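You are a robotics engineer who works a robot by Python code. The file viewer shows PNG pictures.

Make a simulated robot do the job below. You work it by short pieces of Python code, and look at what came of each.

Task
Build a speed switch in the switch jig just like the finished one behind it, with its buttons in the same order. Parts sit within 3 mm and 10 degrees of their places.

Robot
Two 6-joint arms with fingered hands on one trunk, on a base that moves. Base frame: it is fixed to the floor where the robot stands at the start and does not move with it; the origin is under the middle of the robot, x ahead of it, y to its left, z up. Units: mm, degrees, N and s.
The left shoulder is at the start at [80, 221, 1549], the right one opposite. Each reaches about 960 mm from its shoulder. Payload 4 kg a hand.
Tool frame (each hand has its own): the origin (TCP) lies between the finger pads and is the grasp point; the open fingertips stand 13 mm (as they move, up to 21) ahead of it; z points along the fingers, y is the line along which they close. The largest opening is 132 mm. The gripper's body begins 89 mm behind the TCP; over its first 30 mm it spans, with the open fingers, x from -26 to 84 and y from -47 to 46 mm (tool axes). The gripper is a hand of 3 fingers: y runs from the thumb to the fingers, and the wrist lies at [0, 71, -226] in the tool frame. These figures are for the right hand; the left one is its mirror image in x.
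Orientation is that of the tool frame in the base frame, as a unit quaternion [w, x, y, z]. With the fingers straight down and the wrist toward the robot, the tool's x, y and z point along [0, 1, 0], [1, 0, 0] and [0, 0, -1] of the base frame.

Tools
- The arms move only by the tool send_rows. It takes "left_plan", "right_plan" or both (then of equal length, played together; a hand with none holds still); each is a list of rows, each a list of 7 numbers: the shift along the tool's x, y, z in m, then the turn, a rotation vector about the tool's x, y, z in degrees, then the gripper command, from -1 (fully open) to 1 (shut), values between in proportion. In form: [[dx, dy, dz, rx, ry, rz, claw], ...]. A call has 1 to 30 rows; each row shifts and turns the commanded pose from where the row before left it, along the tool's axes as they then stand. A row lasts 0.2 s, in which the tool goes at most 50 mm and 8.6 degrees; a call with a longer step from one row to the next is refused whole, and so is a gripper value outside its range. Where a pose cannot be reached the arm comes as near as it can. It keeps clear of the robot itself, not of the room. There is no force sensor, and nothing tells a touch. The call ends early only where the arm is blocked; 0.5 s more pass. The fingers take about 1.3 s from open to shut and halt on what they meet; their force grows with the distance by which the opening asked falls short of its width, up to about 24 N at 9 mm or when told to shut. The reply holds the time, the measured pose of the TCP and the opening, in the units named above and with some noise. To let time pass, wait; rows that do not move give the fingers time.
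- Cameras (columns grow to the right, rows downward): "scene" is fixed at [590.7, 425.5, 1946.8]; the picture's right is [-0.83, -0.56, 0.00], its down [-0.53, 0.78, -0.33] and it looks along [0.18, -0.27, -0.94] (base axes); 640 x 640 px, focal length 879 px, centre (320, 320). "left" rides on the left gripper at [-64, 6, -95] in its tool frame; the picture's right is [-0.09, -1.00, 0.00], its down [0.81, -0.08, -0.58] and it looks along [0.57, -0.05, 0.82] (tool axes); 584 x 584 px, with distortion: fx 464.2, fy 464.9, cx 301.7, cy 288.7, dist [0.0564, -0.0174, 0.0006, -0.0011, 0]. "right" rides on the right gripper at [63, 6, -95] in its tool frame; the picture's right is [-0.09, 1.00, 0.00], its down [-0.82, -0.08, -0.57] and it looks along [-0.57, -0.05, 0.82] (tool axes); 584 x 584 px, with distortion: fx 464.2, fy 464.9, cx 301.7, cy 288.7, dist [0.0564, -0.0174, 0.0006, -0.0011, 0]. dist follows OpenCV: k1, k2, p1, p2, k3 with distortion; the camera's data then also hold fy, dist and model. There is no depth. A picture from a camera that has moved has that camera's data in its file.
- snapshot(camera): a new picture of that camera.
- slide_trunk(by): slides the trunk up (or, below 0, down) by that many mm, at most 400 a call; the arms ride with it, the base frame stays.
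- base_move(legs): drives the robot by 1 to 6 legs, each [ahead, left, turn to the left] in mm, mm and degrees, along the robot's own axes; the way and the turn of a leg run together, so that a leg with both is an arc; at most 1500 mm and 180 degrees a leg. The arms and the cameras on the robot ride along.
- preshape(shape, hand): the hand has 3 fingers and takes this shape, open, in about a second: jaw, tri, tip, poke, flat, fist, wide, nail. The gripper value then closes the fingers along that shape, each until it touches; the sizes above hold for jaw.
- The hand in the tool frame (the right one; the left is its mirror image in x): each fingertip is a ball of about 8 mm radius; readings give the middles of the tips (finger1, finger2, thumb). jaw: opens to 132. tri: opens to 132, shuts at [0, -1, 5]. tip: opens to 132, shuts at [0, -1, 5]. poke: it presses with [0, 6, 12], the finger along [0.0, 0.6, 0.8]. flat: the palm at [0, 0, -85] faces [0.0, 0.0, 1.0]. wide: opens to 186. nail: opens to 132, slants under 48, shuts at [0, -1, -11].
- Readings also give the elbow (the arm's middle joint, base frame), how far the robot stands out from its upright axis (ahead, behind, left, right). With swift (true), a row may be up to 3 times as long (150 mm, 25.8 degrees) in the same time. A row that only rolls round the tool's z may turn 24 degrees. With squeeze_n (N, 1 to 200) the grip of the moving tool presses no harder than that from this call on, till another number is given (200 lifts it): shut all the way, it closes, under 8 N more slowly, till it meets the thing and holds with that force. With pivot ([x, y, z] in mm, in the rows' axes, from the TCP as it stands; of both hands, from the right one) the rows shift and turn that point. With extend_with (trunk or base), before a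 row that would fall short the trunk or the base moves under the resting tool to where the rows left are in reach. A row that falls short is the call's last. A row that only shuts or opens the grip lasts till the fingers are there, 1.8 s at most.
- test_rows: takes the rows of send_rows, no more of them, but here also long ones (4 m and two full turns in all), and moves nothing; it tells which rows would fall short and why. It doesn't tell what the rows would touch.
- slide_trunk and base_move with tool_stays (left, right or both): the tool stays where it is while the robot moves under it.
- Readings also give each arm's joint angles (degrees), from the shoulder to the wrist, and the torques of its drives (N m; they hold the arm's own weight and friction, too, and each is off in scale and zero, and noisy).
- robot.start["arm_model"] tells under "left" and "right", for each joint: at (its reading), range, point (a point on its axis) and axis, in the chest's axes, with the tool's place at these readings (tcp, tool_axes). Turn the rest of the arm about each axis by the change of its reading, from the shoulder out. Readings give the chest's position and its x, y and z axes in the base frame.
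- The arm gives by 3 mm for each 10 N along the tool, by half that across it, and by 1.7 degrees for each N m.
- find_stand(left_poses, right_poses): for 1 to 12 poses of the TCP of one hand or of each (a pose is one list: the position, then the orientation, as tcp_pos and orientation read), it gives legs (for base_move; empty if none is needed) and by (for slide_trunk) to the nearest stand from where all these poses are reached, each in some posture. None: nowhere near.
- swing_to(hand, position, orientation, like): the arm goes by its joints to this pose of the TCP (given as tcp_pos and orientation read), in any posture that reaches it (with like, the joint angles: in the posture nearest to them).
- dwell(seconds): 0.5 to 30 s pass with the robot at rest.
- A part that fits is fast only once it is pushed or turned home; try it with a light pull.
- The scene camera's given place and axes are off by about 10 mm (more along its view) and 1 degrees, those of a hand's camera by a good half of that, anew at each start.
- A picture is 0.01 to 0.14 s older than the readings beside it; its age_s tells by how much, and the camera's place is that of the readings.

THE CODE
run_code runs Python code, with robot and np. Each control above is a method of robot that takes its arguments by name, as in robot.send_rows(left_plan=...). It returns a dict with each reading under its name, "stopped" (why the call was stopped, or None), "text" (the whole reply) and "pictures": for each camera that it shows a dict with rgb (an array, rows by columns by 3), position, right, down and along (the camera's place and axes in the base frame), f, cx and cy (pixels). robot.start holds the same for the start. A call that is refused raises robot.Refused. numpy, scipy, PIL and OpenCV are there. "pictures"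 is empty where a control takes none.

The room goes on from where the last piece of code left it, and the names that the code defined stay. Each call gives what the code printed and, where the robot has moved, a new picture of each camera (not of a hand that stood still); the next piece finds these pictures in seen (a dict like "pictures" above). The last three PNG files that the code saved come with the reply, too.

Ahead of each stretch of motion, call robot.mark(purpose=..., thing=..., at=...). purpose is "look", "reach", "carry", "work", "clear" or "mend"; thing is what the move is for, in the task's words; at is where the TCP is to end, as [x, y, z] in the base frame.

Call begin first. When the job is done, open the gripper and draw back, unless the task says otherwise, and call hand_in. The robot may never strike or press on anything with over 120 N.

Request:
begin()

```text
The code runs in /workdir/runs/start0.
time: 0.0
left_tcp_pos: [402.7, 664.2, 995.1]
left_orientation: [-0.001, 0.707, 0.707, -0.002]
left_grip_width: 132.1
left_shape: jaw
left_fingertips: [[-12.0, 74.0, 4.0], [11.0, 74.5, 5.8], [0.1, -74.9, 4.0]]
left_joint angles: [48.6, 35.3, 0.0, 54.2, -32.0, -114.6, -55.6]
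left_joint torques: [0.52, 17.85, -0.41, 8.83, -0.56, -0.24, -0.07]
left_elbow: [244.7, 406.2, 1264.9]
right_tcp_pos: [650.7, -201.8, 995.5]
right_orientation: [0.0, 0.707, 0.707, -0.001]
right_grip_width: 132.1
right_shape: jaw
right_fingertips: [[11.7, 74.0, 5.5], [-12.3, 74.0, 5.3], [-0.4, -75.7, 4.2]]
right_joint angles: [-1.7, 51.2, 0.0, 24.8, 1.2, -115.8, 1.8]
right_joint torques: [3.77, 22.3, 1.96, 4.5, -0.21, -0.34, 0.31]
right_elbow: [399.5, -210.1, 1343.1]
trunk travel left (down, up): [-801.0, 39.0]
robot x, y, heading: [3.5, 0.5, 0.1]
stands out: [778.0, 290.0, 720.0, 293.0]
chest position: [5.3, 1.8, 1549.6]
chest axes: [[1.0, 0.0, -0.0032], [0.0, 1.0, -0.0013], [0.0032, 0.0013, 1.0]]
at 0 s; pictures: scene, right, left
```

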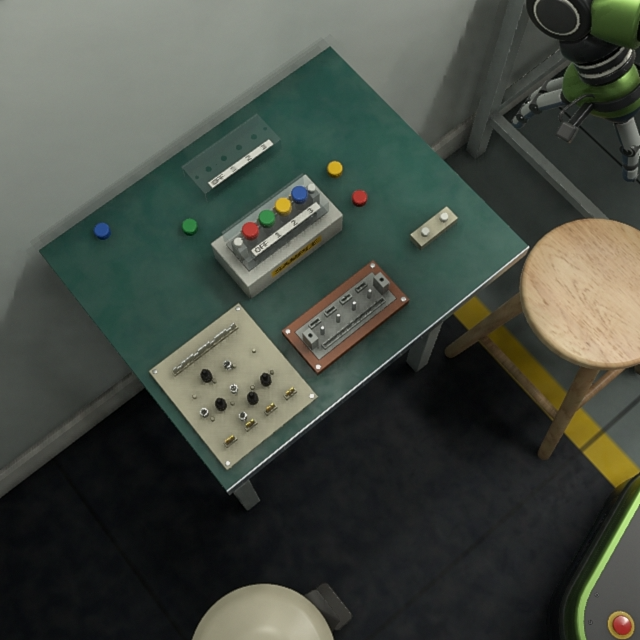

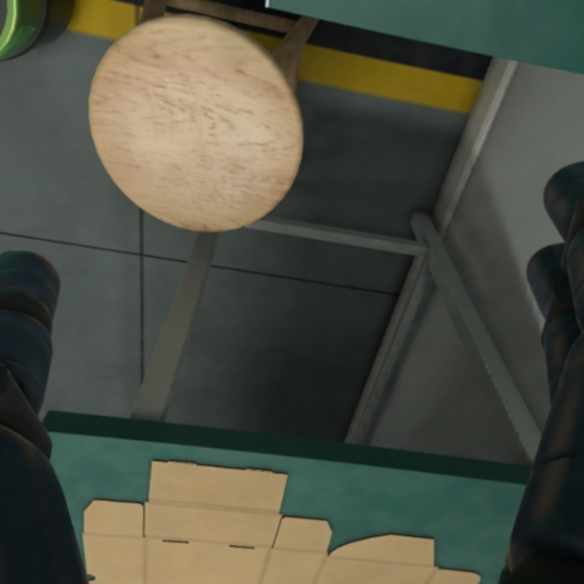

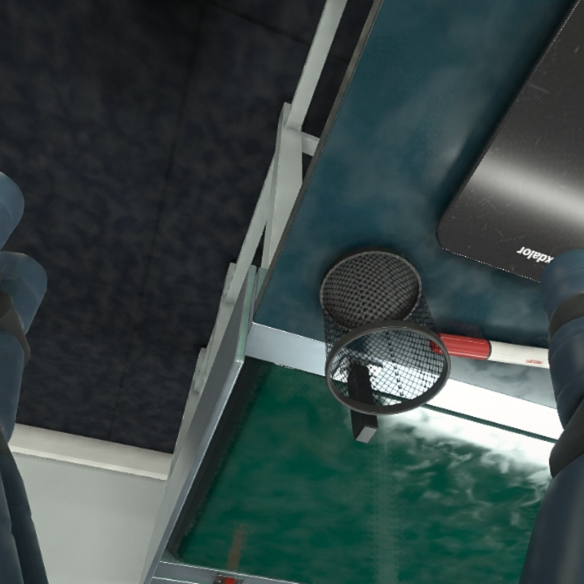

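```python
from PIL import Image
import cv2, json
print(robot.start.keys())
P=robot.start['pictures']
for k,v in P.items():
    print(k,{a:(b if a!='rgb' else b.shape) for a,b in v.items()})
print(robot.start['arm_model'])
def crop(img,box,s,name):
    im=Image.fromarray(img).crop(box); im=im.resize((int(im.width*s),int(im.height*s)),Image.BICUBIC); im.save(name)
sc=P['scene']['rgb']
crop(sc,(170,100,370,300),5,'a.png')
crop(sc,(140,290,330,480),5,'b.png')
crop(sc,(270,190,470,390),5,'c.png')
```

```text
dict_keys(['stopped', 'text', 'time', 'left_tcp_pos', 'left_orientation', 'left_grip_width', 'left_shape', 'left_fingertips', 'left_joint angles', 'left_joint torques', 'left_elbow', 'right_tcp_pos', 'right_orientation', 'right_grip_width', 'right_shape', 'right_fingertips', 'right_joint angles', 'right_joint torques', 'right_elbow', 'trunk travel left (down, up)', 'robot x, y, heading', 'stands out', 'chest position', 'chest axes', 'pictures', 'arm_model'])
scene {'position': array([ 590.7,  425.5, 1946.8]), 'right': array([-0.8294, -0.5587,  0.    ]), 'down': array([-0.5275,  0.783 , -0.3296]), 'along': array([ 0.1842, -0.2734, -0.9441]), 'f': 879.2, 'cx': 320.0, 'cy': 320.0, 'age_s': 0.123, 'rgb': (640, 640, 3)}
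right {'position': array([ 657.3, -136.9, 1089.5]), 'right': array([ 0.9956, -0.0935, -0.0018]), 'down': array([-0.0754, -0.8139,  0.5762]), 'along': array([-0.0554, -0.5736, -0.8173]), 'f': 464.2, 'cx': 301.7, 'cy': 288.7, 'fy': 464.9, 'dist': array([ 0.0564, -0.0174,  0.0006, -0.0011,  0.    ]), 'model': 'radial', 'age_s': 0.141, 'rgb': (584, 584, 3)}
left {'position': array([ 409. ,  601.6, 1090.7]), 'right': array([-0.9957, -0.093 ,  0.0016]), 'down': array([-0.0751,  0.814 ,  0.5759]), 'along': array([-0.0549,  0.5733, -0.8175]), 'f': 464.2, 'cx': 301.7, 'cy': 288.7, 'fy': 464.9, 'dist': array([ 0.0564, -0.0174,  0.0006, -0.0011,  0.    ]), 'model': 'radial', 'age_s': 0.134, 'rgb': (584, 584, 3)}
{'left': {'at': [48.65, 35.32, 0.0, 54.17, -31.97, -114.62, -55.65], 'range': [[-107.0, 107.0], [-66.0, 124.0], [0.0, 0.0], [2.0, 147.0], [-164.0, 164.0], [-115.0, 115.0], [-172.0, 172.0]], 'point': [[74.7, 218.7, 104.3], [75.0, 218.9, 0.7], [118.3, 267.8, -90.9], [239.6, 405.2, -282.6], [311.8, 487.1, -321.2], [465.5, 661.7, -322.6], [420.8, 661.8, -376.5]], 'axis': [[-0.0032, -0.0013, 1.0], [0.7507, -0.6607, 0.0016], [0.0, 0.0, 0.0], [0.7507, -0.6607, 0.0016], [-0.6607, -0.7506, 0.0059], [0.6354, -0.5634, -0.5281], [0.6386, -0.0011, 0.7695]], 'slides': [False, False, False, False, False, False, False], 'tcp': [396.0, 662.1, -548.6], 'tool_axes': [[-0.0001, 1.0, 0.0015], [1.0, 0.0001, 0.0054], [0.0054, 0.0015, -1.0]]}, 'right': {'at': [-1.65, 51.16, 0.0, 24.77, 1.19, -115.81, 1.78], 'range': [[-107.0, 107.0], [-66.0, 124.0], [0.0, 0.0], [2.0, 147.0], [-164.0, 164.0], [-115.0, 115.0], [-172.0, 172.0]], 'point': [[74.7, -222.9, 103.7], [75.0, -222.8, 0.1], [162.8, -220.2, -70.2], [391.4, -213.4, -204.5], [488.5, -210.5, -267.6], [714.2, -203.9, -323.4], [669.5, -203.9, -377.2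]], 'axis': [[0.0032, 0.0013, -1.0], [0.0289, -0.9996, -0.0012], [0.0, 0.0, 0.0], [0.0289, -0.9996, -0.0012], [0.9704, 0.0283, -0.24], [0.0239, -0.9995, -0.0214], [-0.639, 0.0012, -0.7692]], 'slides': [False, False, False, False, False, False, False], 'tcp': [644.6, -203.6, -549.3], 'tool_axes': [[0.0, 1.0, 0.0015], [1.0, 0.0, 0.005], [0.005, 0.0015, -1.0]]}}
at 0 s; pictures: a.png, b.png, c.png
```

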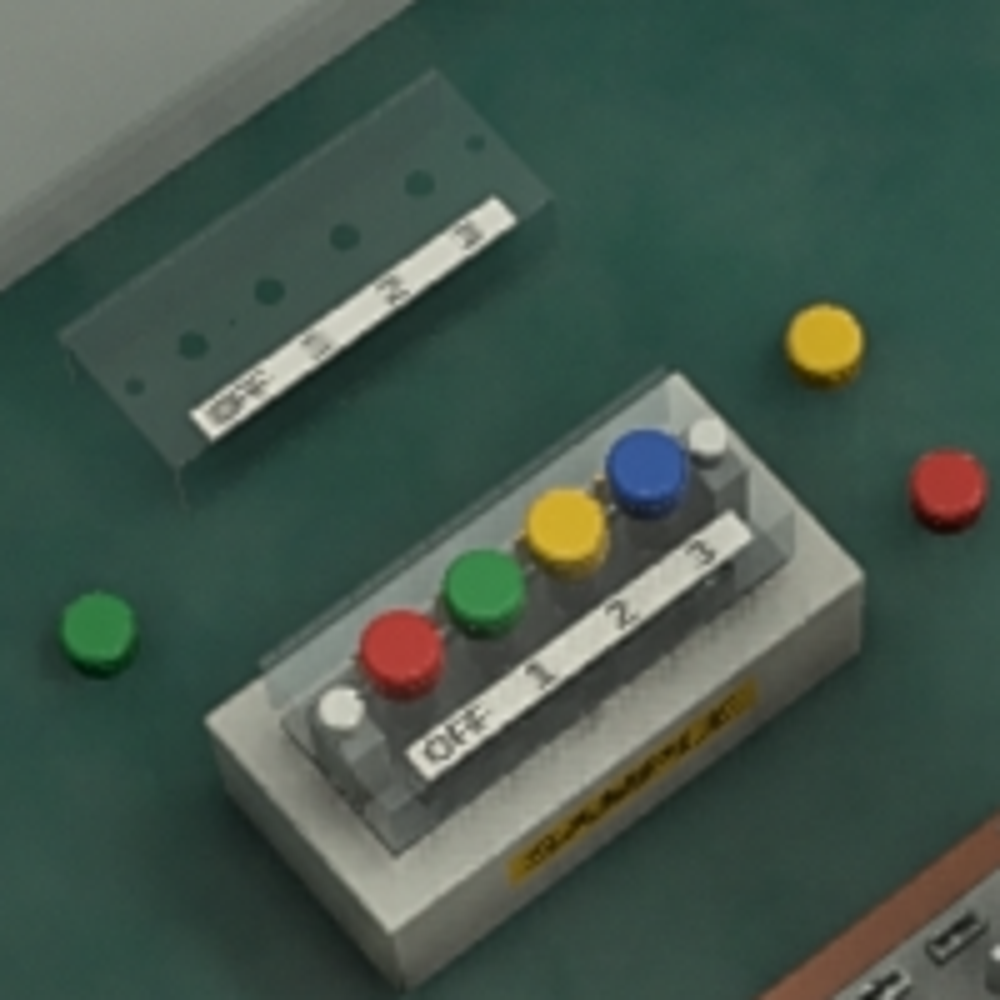

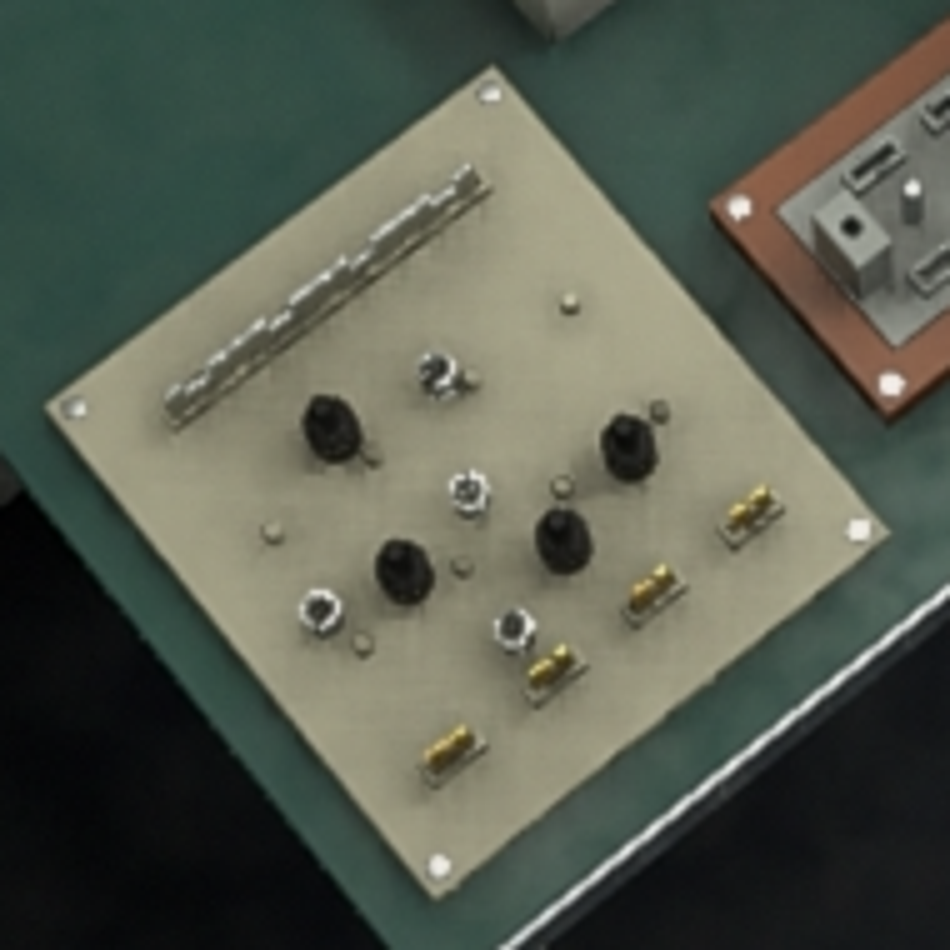

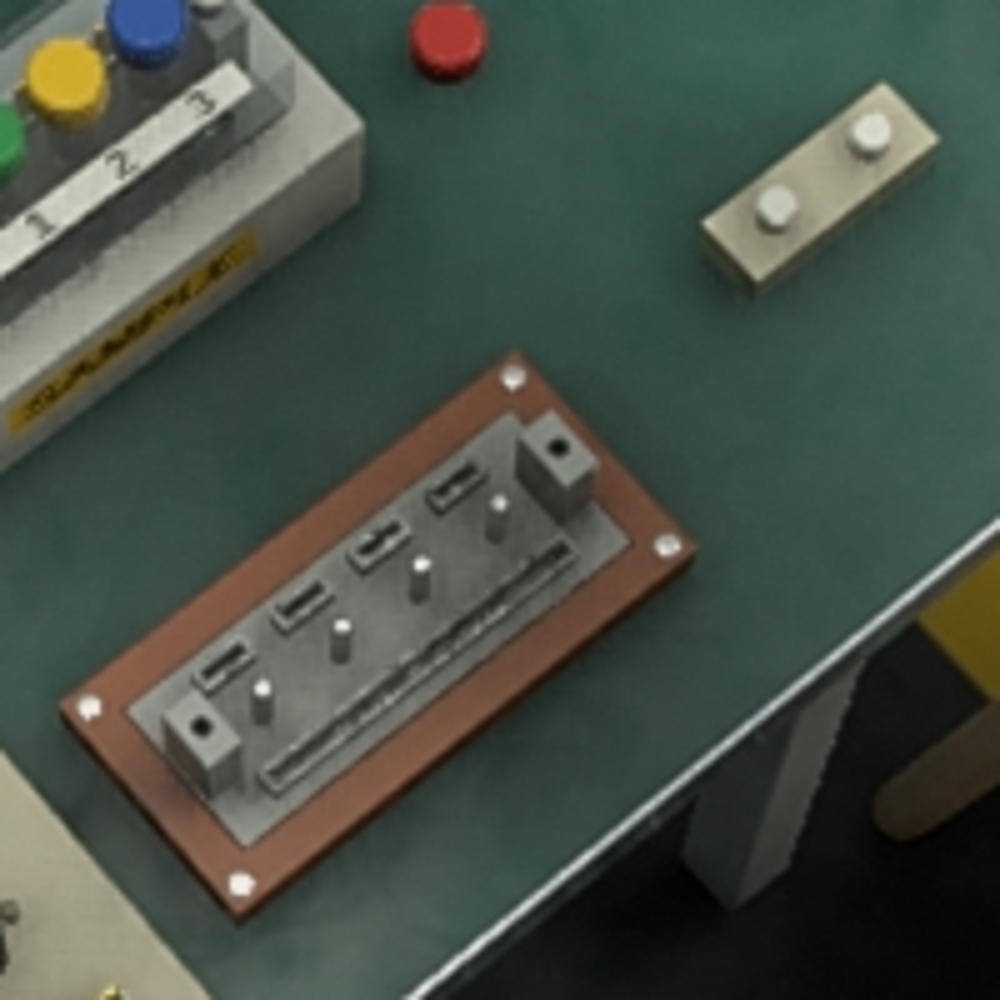

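```python
import time
def snap(cam):
    r=robot.snapshot(camera=cam)
    return r['pictures'][cam]
def avg(cam,n=8):
    ps=[snap(cam) for i in range(n)]
    p=dict(ps[-1]); p['rgb']=np.mean([q['rgb'].astype(float) for q in ps],0)
    for k in ('position','right','down','along'): p[k]=np.mean([q[k] for q in ps],0)
    return p
t0=time.time()
S0=avg('scene',16); print(time.time()-t0)
def crop(img,box,s,name,gamma=1.0,gain=1.0):
    a=np.clip(img*gain,0,255)/255.
    a=(a**gamma*255).astype(np.uint8)
    im=Image.fromarray(a).crop(box); im=im.resize((int(im.width*s),int(im.height*s)),Image.LANCZOS); im.save(name)
def ray(p,u,v):
    if 'dist' in p:
        K=np.array([[p['f'],0,p['cx']],[0,p.get('fy',p['f']),p['cy']],[0,0,1]])
        x,y=cv2.undistortPoints(np.array([[[u,v]]],float),K,np.array(p['dist']))[0,0]
    else:
        x,y=(u-p['cx'])/p['f'],(v-p['cy'])/p['f']
    d=p['right']*x+p['down']*y+p['along']
    return np.array(p['position'],float),d/np.linalg.norm(d)
def onz(p,u,v,z):
    o,d=ray(p,u,v); return o+d*(z-o[2])/d[2]
def proj(p,X):
    X=np.atleast_2d(X)-p['position']
    x=X@p['right']/(X@p['along']); y=X@p['down']/(X@p['along'])
    if 'dist' in p:
        k1,k2,p1,p2,k3=p['dist']; r2=x*x+y*y; R=1+k1*r2+k2*r2*r2+k3*r2**3
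        x,y=x*R+2*p1*x*y+p2*(r2+2*x*x), y*R+p1*(r2+2*y*y)+2*p2*x*y
    return np.stack([x*p['f']+p['cx'],y*p.get('fy',p['f'])+p['cy']],1).squeeze()
def tri(obs):
    A=np.zeros((3,3));b=np.zeros(3)
    rs=[ray(*o) for o in obs]
    for o,d in rs:
        M=np.eye(3)-np.outer(d,d);A+=M;b+=M@o
    X=np.linalg.solve(A,b)
    return X,[float(np.linalg.norm(np.cross(X-o,d))) for o,d in rs]
R0=avg('right',4)
crop(S0['rgb'],(200,160,360,310),7,'a.png',0.8)
crop(S0['rgb'],(160,310,310,460),7,'b.png',0.8)
crop(R0['rgb'],(200,0,584,130),3,'c.png',0.8)
print(tri([(S0,528,248),(R0,268,7)]))
```

```text
6.01238489151001
(array([ 633.45391444, -157.95465197,  805.41417003]), [4.08324939172744, 4.0832493917273425])
at 0 s; pictures: a.png, b.png, c.png
```

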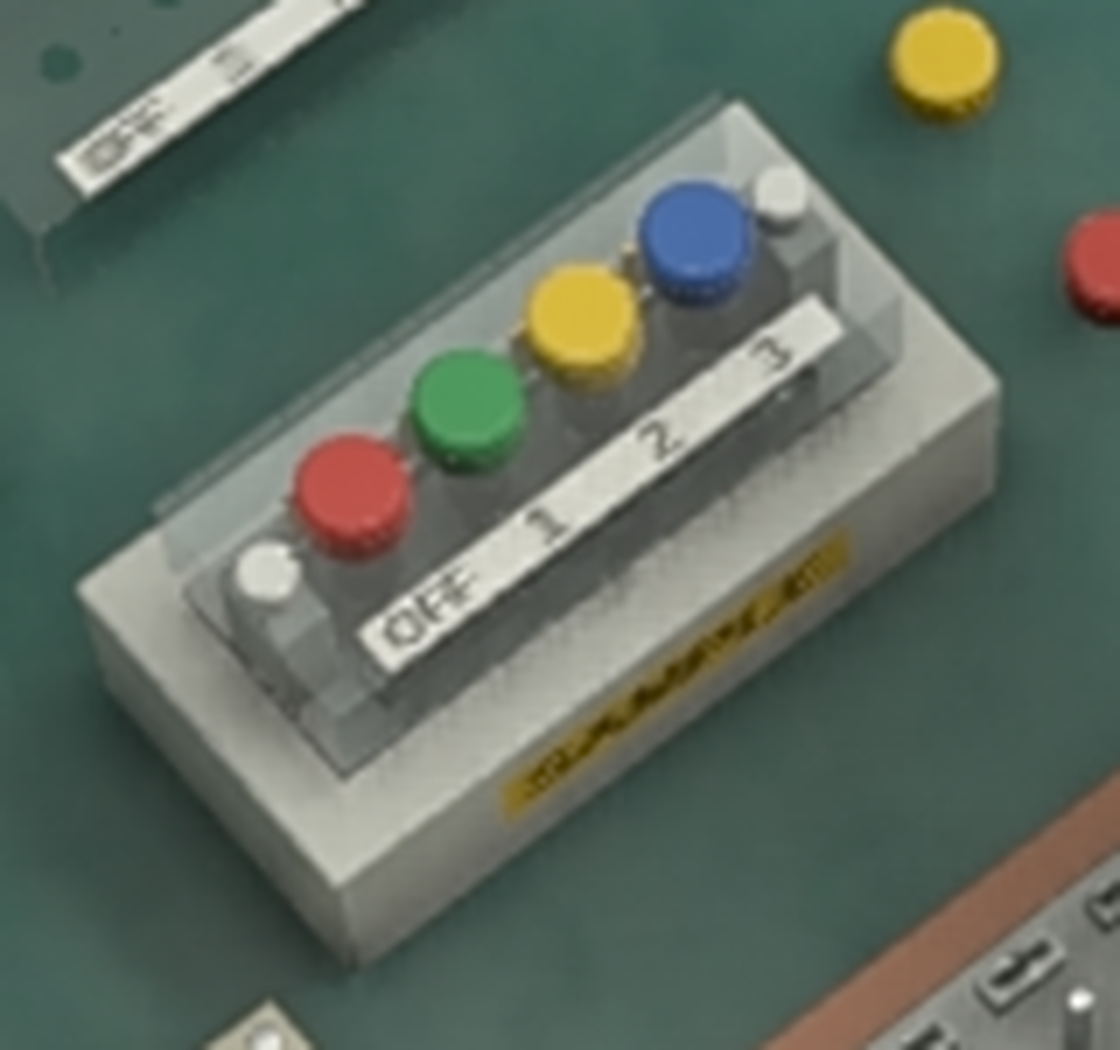

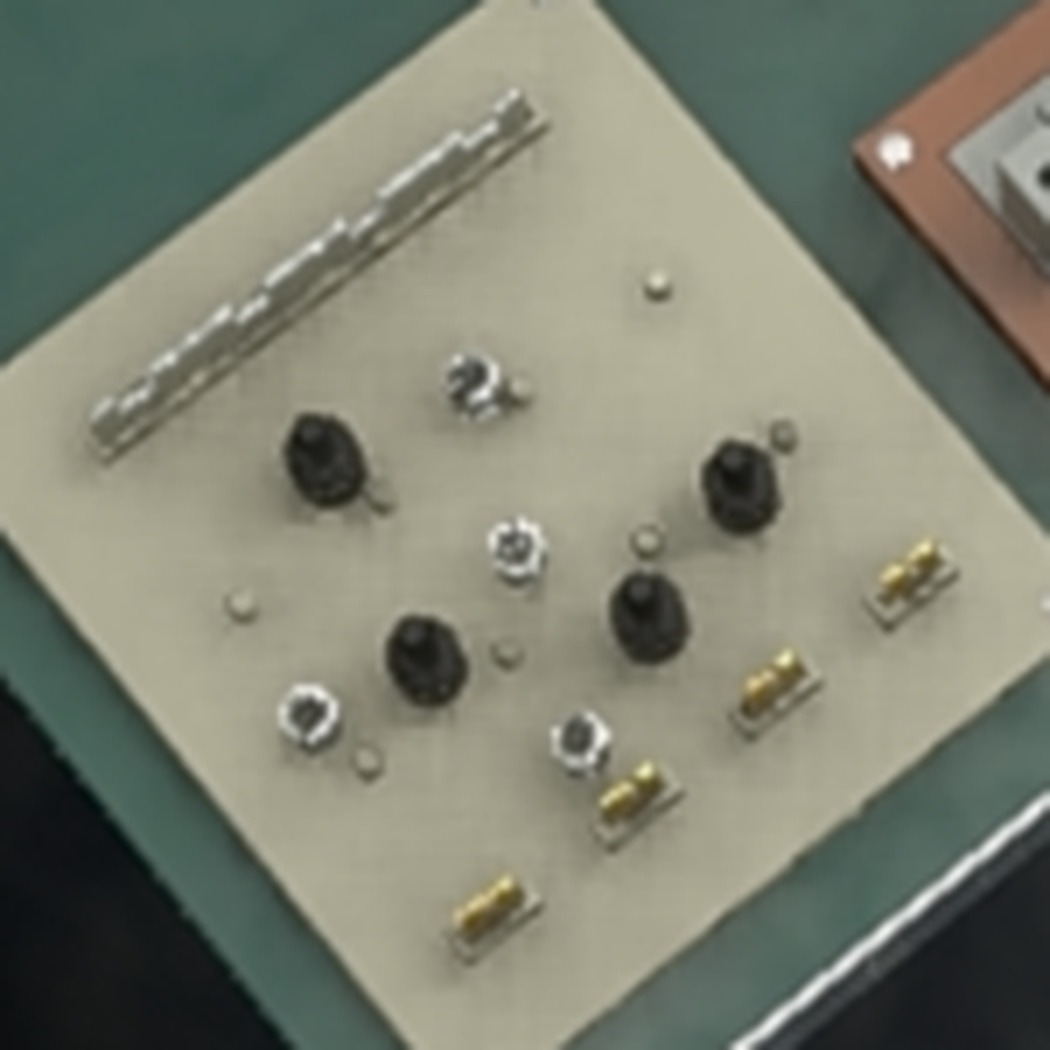

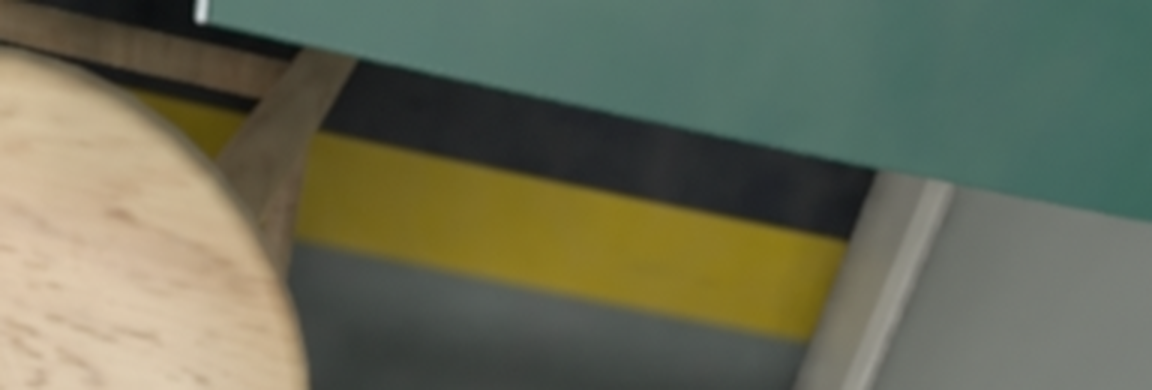

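```python
def topview(p,z,x0,x1,y0,y1,res,name=None,grid=50,gamma=0.8):
    # image: up = +x, left = +y
    xs=np.arange(x1,x0,-res); ys=np.arange(y1,y0,-res)
    Y,X=np.meshgrid(ys,xs)
    pts=np.stack([X.ravel(),Y.ravel(),np.full(X.size,z)],1)
    uv=proj(p,pts).reshape(X.shape+(2,)).astype(np.float32)
    im=cv2.remap(p['rgb'].astype(np.float32),uv[...,0],uv[...,1],cv2.INTER_CUBIC)
    im=((np.clip(im,0,255)/255)**gamma*255).astype(np.uint8).copy()
    if grid:
        for gx in np.arange(np.ceil(x0/grid)*grid,x1,grid):
            r=int(round((x1-gx)/res)); cv2.line(im,(0,r),(12,r),(255,255,0),1); cv2.putText(im,str(int(gx)),(14,r+4),0,0.45,(255,255,0),1)
            for gy in np.arange(np.ceil(y0/grid)*grid,y1,grid):
                c=int(round((y1-gy)/res)); cv2.circle(im,(c,r),1,(255,0,255),-1)
        for gy in np.arange(np.ceil(y0/grid)*grid,y1,grid):
            c=int(round((y1-gy)/res)); cv2.line(im,(c,0),(c,12),(255,255,0),1); cv2.putText(im,str(int(gy)),(c-14,26),0,0.45,(255,255,0),1)
    if name: Image.fromarray(im).save(name)
    return im
_=topview(S0,805,550,1150,-220,480,0.6,'a.png')
```

```text
at 0 s; pictures: a.png
```

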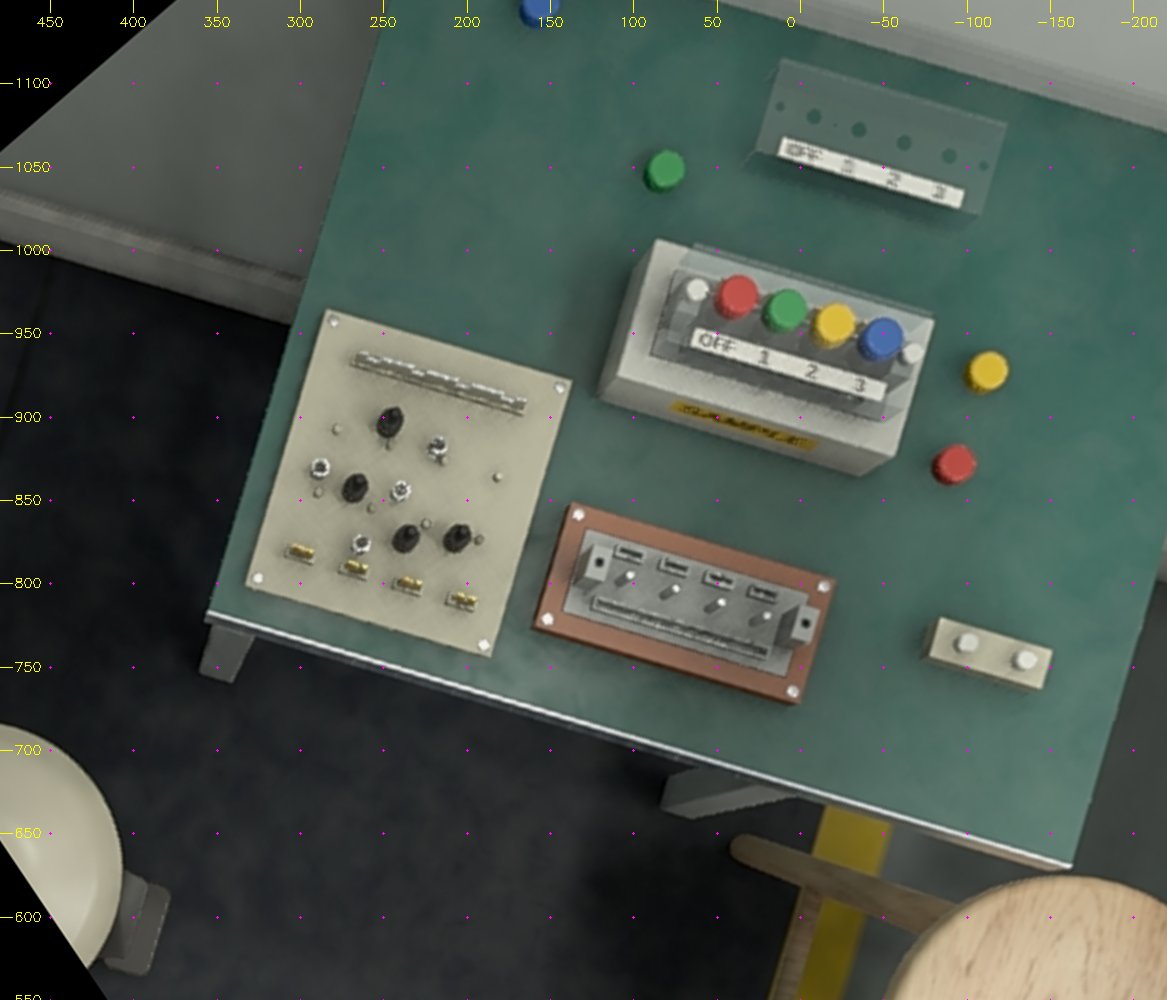

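```python
from scipy.spatial.transform import Rotation as Rot
from scipy.optimize import least_squares
print('stool',tri([(S0,607,293),(R0,196,122)]))
for z in (450,500,550): print(z,onz(S0,520,290,z),onz(S0,600,219,z),onz(S0,607,368,z))
print('stool feet',onz(S0,450,352,0),onz(S0,545,455,0))
print('table legs',onz(S0,250,505,0),onz(S0,415,370,0))
for z in (0,300,400,600): print('bin',z,onz(S0,265,584,z),onz(S0,330,635,z),onz(S0,197,635,z))
print('pedal',onz(S0,327,584,20),onz(S0,352,620,20))
for z in (200,300): print('base',z,onz(S0,562,620,z),onz(S0,600,520,z),onz(S0,638,478,z))
AM=robot.start['arm_model']
def fk(hand,q,allpts=False):
    m=AM[hand]; R=np.eye(3); t=np.zeros(3); pts=[]
    for i in range(7):
        p=np.array(m['point'][i]); a=np.array(m['axis'][i])
        pts.append(R@p+t)
        if i==2: continue
        Ri=Rot.from_rotvec(a/np.linalg.norm(a)*np.radians(q[i]-m['at'][i])).as_matrix()
        t=t+R@(p-Ri@p); R=R@Ri
    T=R@np.array(m['tcp'])+t; A=R@np.array(m['tool_axes']).T
    return (T,A,np.array(pts)) if allpts else (T,A)
def ik(hand,pos,Rm,q0):
    m=AM[hand]; idx=[0,1,3,4,5,6]; rg=np.array(m['range'])[idx]
    def f(x):
        q=np.zeros(7);q[idx]=x;T,A=fk(hand,q)
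        return np.r_[T-pos,Rot.from_matrix(Rm.T@A).as_rotvec()*300]
    s=least_squares(f,np.clip(np.array(q0,float)[idx],rg[:,0]+.1,rg[:,1]-.1),bounds=(rg[:,0],rg[:,1]),max_nfev=60)
    q=np.zeros(7);q[idx]=s.x
    return q,np.linalg.norm(s.fun)
def Rdown(yaw):
    c,s=np.cos(np.radians(yaw)),np.sin(np.radians(yaw))
    return np.array([[-s,c,0],[c,s,0],[0,0,-1.]]).T
def quat(R):
    x,y,z,w=Rot.from_matrix(R).as_quat(); return [float(w),float(x),float(y),float(z)]
def q2R(q): return Rot.from_quat([q[1],q[2],q[3],q[0]]).as_matrix()
rs=[robot.snapshot(camera='left') for i in range(6)]
print(rs[0].keys())
for r in rs: print(r.get('left_tcp_pos'),r.get('left_orientation'),r.get('left_fingertips'),r['pictures']['left']['position'],r['pictures']['left']['along'])
```

```text
stool (array([ 498.36467709, -296.81443026,  514.76469562]), [19.210022618429793, 19.21002261842986])
450 [ 612.4058841  -259.97570481  450.        ] [ 558.75277427 -468.51171669  450.        ] [ 411.25327765 -217.08097857  450.        ]
500 [ 611.6808078 -237.0776655  500.       ] [ 559.81995845 -438.64761605  500.        ] [ 417.247623   -195.61582028  500.        ]
550 [ 610.9557315  -214.17962619  550.        ] [ 560.88714264 -408.78351541  550.        ] [ 423.24196835 -174.15066199  550.        ]
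stool feet [ 676.96191489 -241.37814044    0.        ] [ 377.26767727 -154.11272701    0.        ]
table legs [858.17239051 302.25191176   0.        ] [ 721.2803631  -159.32182674    0.        ]
bin 0 [735.70293059 419.27413498   0.        ] [564.62557141 426.92739707   0.        ] [794.58300879 581.83120737   0.        ]
bin 300 [713.35811902 420.23353477 300.        ] [568.64361568 426.70743656 300.        ] [763.16483402 557.74071928 300.        ]
bin 400 [705.90984849 420.5533347  400.        ] [569.98296376 426.63411639 400.        ] [752.6921091  549.71055659 400.        ]
bin 600 [691.01330744 421.19293455 600.        ] [572.66165994 426.48747605 600.        ] [731.74665925 533.6502312  600.        ]
pedal [626.17161969 346.55912987  20.        ] [543.3206011  377.06375047  20.        ]
base 200 [220.22340802 160.96252281 200.        ] [247.99048843 -42.81511824 200.        ] [ 224.07326676 -157.32648469  200.        ]
base 300 [241.43228093 176.10664219 300.        ] [267.60976434 -16.00523054 300.        ] [ 245.06174474 -123.96110315  300.        ]
dict_keys(['stopped', 'text', 'taken', 'pictures'])
None None None [ 409.   601.6 1090.7] [-0.0549  0.5733 -0.8175]
None None None [ 409.   601.6 1090.7] [-0.0549  0.5733 -0.8175]
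None None None [ 409.   601.6 1090.7] [-0.0549  0.5733 -0.8175]
None None None [ 409.   601.6 1090.7] [-0.0549  0.5733 -0.8175]
None None None [ 409.   601.6 1090.7] [-0.0549  0.5733 -0.8175]
None None None [ 409.   601.6 1090.7] [-0.0549  0.5733 -0.8175]
at 0 s; pictures: none, as the robot has not moved
```

```python
tg={'contL':(818,298,830),'bar':(918,218,830),'jig1':(800,105,840),'jig4':(776,22,840),'jigUp':(790,60,940),'green':(1044,82,812),'blue':(1143,157,812),'cover':(1062,-40,830),'yellow':(923,-111,812),'red':(868,-90,812),'pin':(752,-128,835)}
def tochest(stand,pos,Rm):
    x,y,h,zc=stand
    Rz=Rot.from_euler('z',h,degrees=True).as_matrix()
    return Rz.T@(np.array(pos,float)-[x,y,zc]),Rz.T@Rm
def best(hand,stand,pos,yaw):
    p,Rm=tochest(stand,pos,Rdown(yaw)); b=None
    for q0 in ([0,30,0,60,0,-90,0],[0,30,0,60,0,-30,170],[0,30,0,60,0,-30,-170],[0,30,0,60,60,-60,90],[0,30,0,60,-60,-60,-90]):
        q,e=ik(hand,p,Rm,q0)
        if b is None or e<b[1]-0.01: b=(q,e)
        if e<0.5: break
    return b
np.set_printoptions(precision=1,suppress=True,linewidth=160)
for stand in [(0,0,0,1549),(0,0,0,1300),(200,130,-16.4,1450)]:
  for yaw in (-16.4,163.6):
    print(stand,yaw)
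    for n,p in tg.items():
        s=''
        for hand in ('left','right'):
            q,e=best(hand,stand,p,yaw); s+=f' {hand} e={e:5.1f} {q}'
        print('  ',n.ljust(7),s)
```

```text
e=483.8 [ -18.3   57.     0.    12.1 -157.7   63.7 -155.2]
   cover    left e=394.0 [-14.8  56.4   0.   12.1  -0.9 -72.7  -1.2] right e=376.9 [  -9.2   55.9    0.    12.1 -163.6   70.8 -160.7]
   yellow   left e=317.2 [-21.1  53.5   0.   12.1   3.1 -75.5   3.5] right e=273.6 [ -6.1  52.2   0.   12.1  14.2 -75.7  17.2]
   red      left e=273.7 [-21.1  52.3   0.   12.1   3.1 -77.7   3.5] right e=235.8 [ -7.8  51.    0.   12.1  15.2 -77.3  18.6]
   pin      left e=197.7 [-26.4  51.5   0.   12.1   6.5 -82.9   8. ] right e=140.9 [ -5.9  49.2   0.   12.1  14.  -84.4  17.9]
(0, 0, 0, 1549) 163.6
   contL    left e=111.2 [  7.9  46.4   0.   12.1  46.1 -19.3 116.8] right e=245.2 [-37.5  51.3   0.   12.1 124.4  32.1  95.1]
   bar      left e=182.0 [  0.9  49.    0.   12.1  41.  -14.5 126.8] right e=276.1 [-29.6  52.1   0.   12.1 123.2  27.1  90.2]
   jig1     left e= 92.5 [ -8.3  46.4   0.   12.1  20.8 -13.6 153.7] right e=149.0 [-27.1  48.8   0.   12.1 127.   29.4  84. ]
   jig4     left e= 88.0 [-15.3  46.3   0.   11.8   7.3 -12.4 172. ] right e=107.0 [-22.1  47.1   0.   12.1 128.7  27.8  78.5]
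   jigUp    left e= 39.3 [-12.2  53.2   0.   12.1   7.  -22.3 170.4] right e= 78.4 [-24.6  54.4   0.   12.1 136.9  35.4  70.2]
   green    left e=297.2 [ -7.7  51.4   0.   12.1  32.1  -8.4 141.7] right e=332.7 [-18.8  52.5   0.   12.1 120.7  19.9  84.8]
   blue     left e=372.0 [ -2.9  53.4   0.   12.1  47.1  -9.1 123.3] right e=430.1 [-20.7  54.8   0.   12.1 117.3  19.3  89.8]
   cover    left e=321.7 [-14.6  53.2   0.   12.1   8.3  -7.2 170.5] right e=311.8 [-11.6  53.    0.   12.1 125.   17.   75. ]
   yellow   left e=242.3 [ -21.6   49.8    0.    12.1  -18.7   -8.4 -157.5] right e=202.9 [ -8.9  48.5   0.   12.1 128.5  17.3  69.6]
   red      left e=196.5 [ -21.7   48.2    0.    12.1  -17.8   -9.2 -158.4] right e=164.5 [-11.2  47.1   0.   12.1 128.2  19.2  71.5]
   pin      left e=115.7 [ -28.1   47.     0.    12.1  -28.9  -13.8 -142.8] right e= 62.4 [-10.3  44.7   0.   12.1 133.7  22.1  64.9]
(0, 0, 0, 1300) -16.4
   contL    left e=100.9 [   4.2   66.9    0.    12.1  -13.8 -104.9  -20.9] right e=209.7 [-32.1  68.2   0.   12.1  29.  -85.   44. ]
   bar      left e=175.8 [ -1.3  68.2   0.   12.1 -10.1 -99.1 -14.9] right e=248.9 [ -25.1   68.7    0.    12.1 -154.4   84.8 -142.5]
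   jig1     left e= 91.7 [  -9.6   67.5    0.    12.1   -4.6 -108.8   -7.1] right e=127.3 [ -21.3   68.     0.    12.1 -156.2   97.6 -143.1]
   jig4     left e= 87.8 [ -15.8   67.5    0.    12.1   -0.3 -109.4   -0.7] right e= 89.5 [ -16.3   67.3    0.    12.1 -158.7  103.  -147. ]
   jigUp    left e= 73.9 [ -12.9   76.7    0.     7.5   -2.5 -115.    -4. ] right e= 90.8 [ -18.5   74.8    0.    12.1 -156.5  108.8 -142. ]
   green    left e=287.2 [ -8.6  68.4   0.   12.1  -5.1 -89.3  -7.2] right e=309.6 [ -15.7   68.3    0.    12.1 -159.6   82.5 -151.7]
   blue     left e=359.7 [ -4.   68.9   0.   12.1  -8.1 -83.2 -11. ] right e=404.7 [ -18.    69.     0.    12.1 -158.1   75.3 -151.1]
   cover    left e=317.2 [-14.8  69.7   0.   12.1  -1.  -88.   -1.5] right e=298.8 [  -9.    69.4    0.    12.1 -163.6   86.1 -157. ]
   yellow   left e=233.4 [-21.   67.8   0.   12.1   3.2 -94.    4.3] right e=187.2 [ -5.8  67.1   0.   12.1  14.5 -95.5  21.2]
   red      left e=187.8 [-21.   67.2   0.   12.1   3.2 -98.1   4.4] right e=147.1 [ -7.5  66.5   0.   12.1  15.7 -98.7  23.3]
   pin      left e=112.8 [ -26.3   67.6    0.    12.1    6.9 -106.1   10.1] right e= 51.1 [  -5.7   66.1    0.    12.1   15.1 -109.5   23.1]
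(0, 0, 0, 1300) 163.6
   contL    left e=  3.3 [  8.3  64.2   0.   12.1  24.  -41.4 142.2] right e=148.9 [-38.1  66.2   0.   12.1 138.2  45.6  76.3]
   bar      left e= 78.4 [  1.2  65.1   0.   12.1  19.7 -32.8 150. ] right e=180.4 [-30.1  66.4   0.   12.1 139.1  39.   70.3]
   jig1     left e=  0.0 [ -8.2  52.7   0.   37.    7.  -50.3 169.3] right e= 48.8 [-27.7  65.7   0.   12.1 144.2  47.7  61.6]
   jig4     left e= 23.1 [-14.1  51.9   0.   38.2   6.4 -50.6 172. ] right e=  3.5 [-22.7  65.1   0.   12.1 147.5  48.8  54.6]
   jigUp    left e= 14.8 [-11.3  53.3   0.   52.4   5.6 -66.1 172. ] right e=  4.9 [ -25.1   73.3    0.    12.1  -30.5  -56.8 -128.2]
   green    left e=195.4 [ -7.6  65.1   0.   12.1  13.  -22.  161.5] right e=234.5 [-19.1  65.7   0.   12.1 140.5  29.7  62.4]
   blue     left e=274.6 [ -2.7  65.9   0.   12.1  22.1 -19.2 149.3] right e=337.1 [-21.   66.7   0.   12.1 135.2  26.2  69.5]
   cover    left e=225.7 [-14.2  66.6   0.   11.9   6.6 -20.3 172. ] right e=216.4 [ -11.9   66.5    0.    12.1  -33.6  -27.9 -128.7]
   yellow   left e=137.0 [ -21.6   64.5    0.    12.1   -6.9  -25.  -169.8] right e= 96.1 [  -9.3   64.1    0.    12.1  -28.   -33.3 -136.6]
   red      left e= 88.2 [ -21.7   63.9    0.    12.1   -6.5  -28.3 -170.2] right e= 55.3 [ -11.7   63.5    0.    12.1  -28.5  -37.3 -134.9]
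   pin      left e=  9.0 [ -28.3   64.8    0.    12.1  -12.3  -37.3 -161. ] right e=  0.0 [ -10.7   41.1    0.    57.8  -19.1  -63.7 -149.9]
(200, 130, -16.4, 1450) -16.4
   contL    left e= 17.7 [  12.2   34.5    0.    40.8   -8.7 -115.   -13.3] right e=121.9 [-46.3  55.8   0.   12.1  27.6 -84.5  39.1]
   bar      left e= 40.5 [   5.9   52.9    0.    12.1   -3.8 -100.3   -5.4] right e=162.4 [-38.1  57.1   0.   12.1  23.3 -84.8  32.3]
   jig1     left e=  6.6 [  -7.3   39.4    0.    35.4    5.3 -115.     7.8] right e= 52.0 [-32.6  54.2   0.   12.1  20.4 -95.2  29.1]
   jig4     left e=  0.0 [ -15.5   43.4    0.    29.    10.7 -111.1   15.8] right e= 23.0 [-26.   52.9   0.   12.1  16.6 -99.2  23.6]
   jigUp    left e= 47.0 [ -11.6   63.4    0.     2.     7.9 -110.4   11.4] right e=  1.6 [ -29.    60.8    0.    12.1   19.2 -108.2   29.2]
   green    left e=157.8 [ -1.9  55.8   0.   12.1   1.3 -90.9   1.6] right e=231.2 [-27.2  57.7   0.   12.1  17.2 -82.3  22.6]
   blue     left e=213.8 [  4.7  57.4   0.   12.1  -3.  -86.9  -4. ] right e=317.7 [-30.4  59.5   0.   12.1  19.2 -76.   24.4]
   cover    left e=196.7 [ -9.2  58.2   0.   12.1   6.  -88.9   7.9] right e=227.1 [-19.4  58.9   0.   12.1  12.4 -85.3  16.5]
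   yellow   left e=141.4 [-18.2  55.3   0.   12.1  11.7 -90.4  15.7] right e=131.1 [-14.6  54.9   0.   12.1   9.4 -91.7  12.7]
   red      left e=100.8 [-19.2  53.9   0.   12.1  12.4 -93.   16.7] right e= 91.9 [-16.1  53.5   0.   12.1  10.3 -94.2  14.1]
   pin      left e= 46.0 [-27.6  53.6   0.   12.1  17.6 -96.7  24.7] right e=  3.7 [ -12.3   51.5    0.    12.1    8.1 -102.6   11.3]
(200, 130, -16.4, 1450) 163.6
   contL    left e=  0.0 [ 16.3   5.2   0.   86.7  12.9 -54.  159.7] right e= 61.3 [-54.   53.1   0.   12.1 133.9  43.5  82.7]
   bar      left e=  0.0 [  7.5  23.4   0.   61.5   6.8 -45.6 169.5] right e= 92.8 [-44.1  54.    0.   12.1 135.   35.8  74.6]
   jig1     left e=  0.0 [  -9.6    9.4    0.    83.2   -7.6  -53.4 -168. ] right e=  0.0 [ -40.2   33.7    0.    46.6  -31.6  -52.3 -126.5]
   jig4     left e=  0.0 [ -20.2   13.1    0.    78.3  -15.7  -54.4 -154.9] right e=  0.0 [ -32.8   22.6    0.    64.6  -25.2  -54.9 -138.6]
   jigUp    left e=  0.0 [ -15.2   12.5    0.    95.8  -10.3  -69.8 -164.5] right e=  0.0 [ -36.2   26.6    0.    75.1  -23.9  -69.5 -141.8]
   green    left e= 65.6 [  -2.5   51.6    0.    11.9   -6.3  -18.6 -172. ] right e=155.1 [-30.9  54.2   0.   12.1 136.9  25.1  64.1]
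   blue     left e=125.4 [  5.4  53.3   0.   12.1  11.  -16.7 165.4] right e=248.7 [-33.7  56.5   0.   12.1 132.   23.4  71.3]
   cover    left e=107.0 [ -10.6   54.2    0.    12.1  -18.6  -19.6 -154.4] right e=144.0 [-22.2  55.2   0.   12.1 145.5  22.2  49.3]
   yellow   left e= 53.8 [ -21.6   51.1    0.    12.1  -32.5  -24.6 -133.1] right e= 40.9 [ -17.5   50.7    0.    12.1  -27.9  -23.4 -140.7]
   red      left e= 11.9 [ -23.4   49.6    0.    12.1  -33.3  -27.2 -131.3] right e=  0.6 [ -19.8   49.1    0.    12.1  -29.6  -26.1 -137.6]
   pin      left e=  0.0 [ -34.3   29.5    0.    52.9  -27.6  -51.2 -134.2] right e=  0.0 [ -16.    14.7    0.    75.3  -13.   -52.  -159.5]
at 0 s; pictures: none, as the robot has not moved
```

```python
_=topview(S0,0,0,1000,-500,700,1.2,'a.png',grid=100,gamma=0.5)
crop(S0['rgb'],(400,200,640,640),2.4,'b.png',0.55)
crop(S0['rgb'],(150,460,420,640),4,'c.png',0.55)
```

```text
at 0 s; pictures: a.png, b.png, c.png
```

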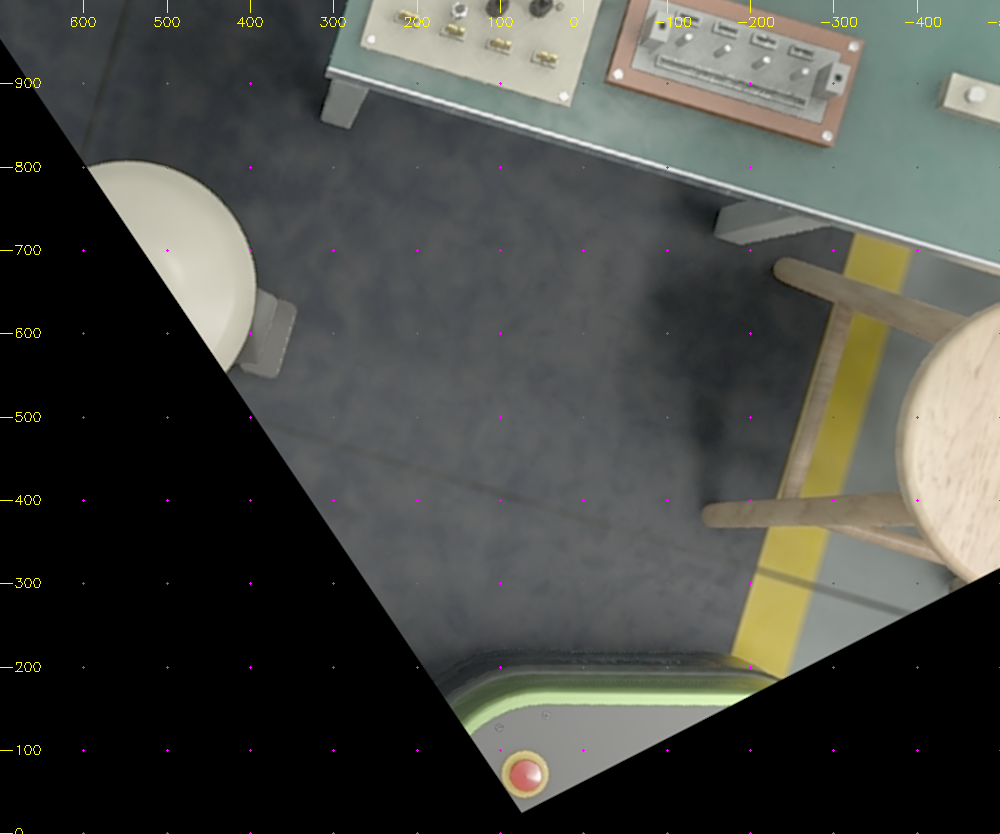

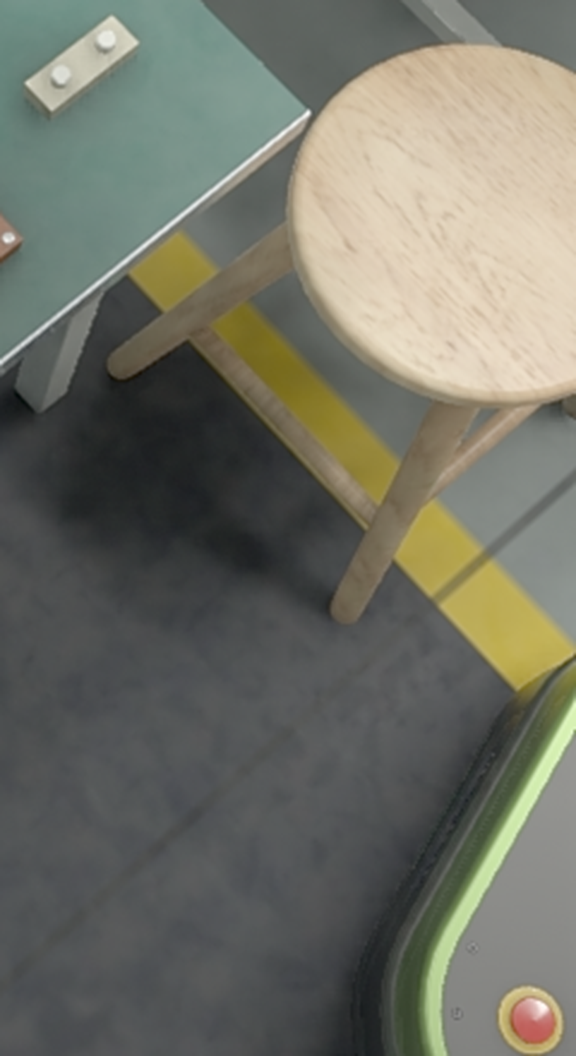

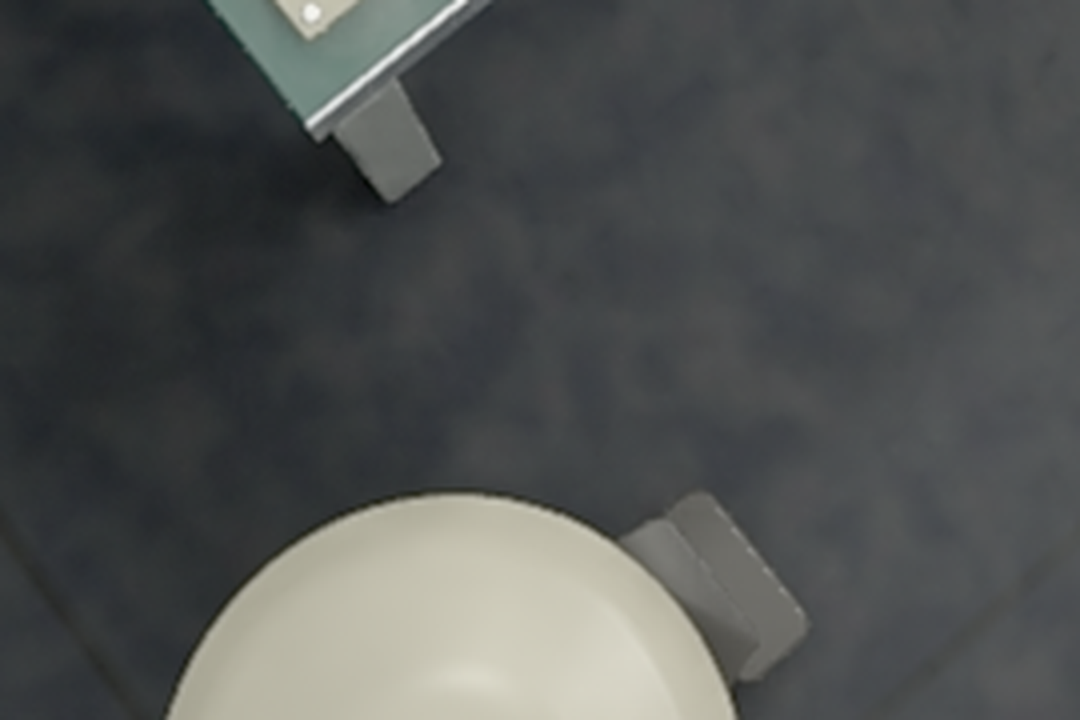

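```python
TH=-16.4
U=np.array([np.cos(np.radians(TH)),np.sin(np.radians(TH)),0]);V=np.array([-U[1],U[0],0]);Z=np.array([0,0,1.])
def W(u,v,z): return u*U+v*V+z*Z
def T(X): X=np.asarray(X,float); return np.stack([X@U,X@V,X[...,2]],-1)
for (uc,vc,h,zc) in [(220,250,12,1280),(220,250,12,1230)]:
    c=W(uc,vc,0); stand=(c[0],c[1],h,zc); print(stand)
    for n,p in tg.items():
        pp,Rm=tochest(stand,p,Rdown(163.6))
        q,e=ik('right',pp,Rm,[-20,20,0,70,-25,-55,-135]); _,_,pts=fk('right',q,True)
        print('  ',n.ljust(7),T(p),f'e={e:.1f}',q,'elbow',pts[3]+[0,0,zc])
poses=[list(map(float,p))+quat(Rdown(163.6)) for p in tg.values()]
print(robot.find_stand(right_poses=poses)['text'])
crop(P['left']['rgb'],(0,0,584,584),1.5,'a.png',0.7)
L=P['left']
for z in (700,750,800): print(z,onz(L,370,295,z),onz(L,388,370,z+100),onz(L,365,435,z+150),onz(L,250,325,z),onz(L,378,0,z))
```

```text
(np.float64(281.63443860953174), np.float64(177.71337312958156), 12, 1280)
   contL   [700.6 516.8 830. ] e=0.0 [ -32.5   19.9    0.    95.7  -34.2  -93.  -128. ] elbow [ 213.8 -134.6  941. ]
   bar     [819.1 468.3 830. ] e=0.0 [ -18.3   24.5    0.    88.6  -28.1  -84.2 -137.8] elbow [ 256.2 -162.7  955.1]
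   jig1    [737.8 326.6 840. ] e=0.0 [ -12.3    2.8    0.   120.7  -24.8  -91.1 -147.1] elbow [ 131.  -210.3  907.6]
   jig4    [738.2 240.2 840. ] e=0.0 [  -0.2   -4.4    0.   128.6  -18.   -88.1 -156.8] elbow [  85.5 -222.3  903.3]
   jigUp   [740.9 280.6 940. ] e=0.0 [  -6.     9.4    0.   133.1  -22.4 -106.7 -159. ] elbow [ 174.2 -211.9  916.7]
   green   [978.4 373.4 812. ] e=0.0 [  -0.4   35.     0.    68.2  -19.6  -68.2 -149.7] elbow [ 322.1 -220.7  995.5]
   blue    [1052.2  473.3  812. ] e=19.3 [  -4.6   64.7    0.    12.1  -29.9  -43.8 -131.3] elbow [ 429.4 -194.4 1155. ]
   cover   [1030.1  261.5  830. ] e=0.0 [  11.6   36.2    0.    69.1  -11.7  -67.1 -162.4] elbow [ 323.1 -273.1 1000.8]
   yellow  [916.8 154.1 812. ] e=2.3 [  20.2   14.7    0.   100.2   -5.8  -75.3 -172. ] elbow [ 199.8 -267.8  927.3]
   red     [858.1 158.7 812. ] e=0.0 [  18.6    6.5    0.   111.1   -6.6  -78.2 -171.2] elbow [ 152.1 -247.8  912. ]
   pin     [757.5  89.5 835. ] e=31.5 [  23.2   -8.4    0.   131.1   -6.9  -82.6 -172. ] elbow [  60.4 -215.5  903.5]
(np.float64(281.63443860953174), np.float64(177.71337312958156), 12, 1230)
   contL   [700.6 516.8 830. ] e=0.0 [ -32.5   22.9    0.   100.1  -34.6  -99.1 -132.2] elbow [ 228.6 -125.2  900. ]
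   bar     [819.1 468.3 830. ] e=0.0 [ -18.3   27.2    0.    93.1  -27.9  -90.5 -141.2] elbow [ 270.6 -157.9  914.6]
   jig1    [737.8 326.6 840. ] e=0.0 [ -12.3    7.1    0.   125.1  -25.2  -99.  -150.8] elbow [ 158.  -204.4  862.9]
   jig4    [738.2 240.2 840. ] e=0.0 [  -0.2    0.4    0.   133.4  -18.1  -97.2 -159.7] elbow [ 116.4 -222.2  855.5]
   jigUp   [740.9 280.6 940. ] e=1.0 [  -6.1   16.2    0.   135.4  -23.8 -115.  -162.9] elbow [ 216.5 -207.4  881.1]
   green   [978.4 373.4 812. ] e=0.0 [  -0.4   36.6    0.    73.8  -18.8  -75.1 -152.2] elbow [ 330.1 -220.6  952.7]
   blue    [1052.2  473.3  812. ] e=6.8 [  -4.6   68.6    0.    12.1  -27.8  -48.5 -134.4] elbow [ 437.1 -193.4 1129.8]
   cover   [1030.1  261.5  830. ] e=0.0 [  11.6   38.2    0.    74.2  -11.3  -74.  -163.9] elbow [ 332.2 -275.   959.5]
   yellow  [916.8 154.1 812. ] e=5.9 [  19.9   17.6    0.   104.9   -6.1  -83.  -172. ] elbow [ 216.5 -273.2  884.4]
   red     [858.1 158.7 812. ] e=0.5 [  18.5    9.8    0.   116.    -6.5  -86.4 -172. ] elbow [ 172.3 -254.5  867.3]
   pin     [757.5  89.5 835. ] e=36.1 [  23.3   -3.8    0.   136.1   -6.4  -92.1 -172. ] elbow [  87.9 -227.3  853.4]
legs: None
by: None
700 [311.4 877.  700. ] [306.6 884.6 800. ] [328.4 909.5 850. ] [434.3 928.8 700. ] [352.1 622.3 700. ]
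750 [323.9 841.8 750. ] [324.2 835.9 850. ] [345.1 845.5 900. ] [431.  886.9 750. ] [359.4 619.6 750. ]
800 [336.3 806.5 800. ] [341.8 787.3 900. ] [361.9 781.6 950. ] [427.8 845.  800. ] [366.7 617.  800. ]
at 0 s; pictures: scene, a.png
```

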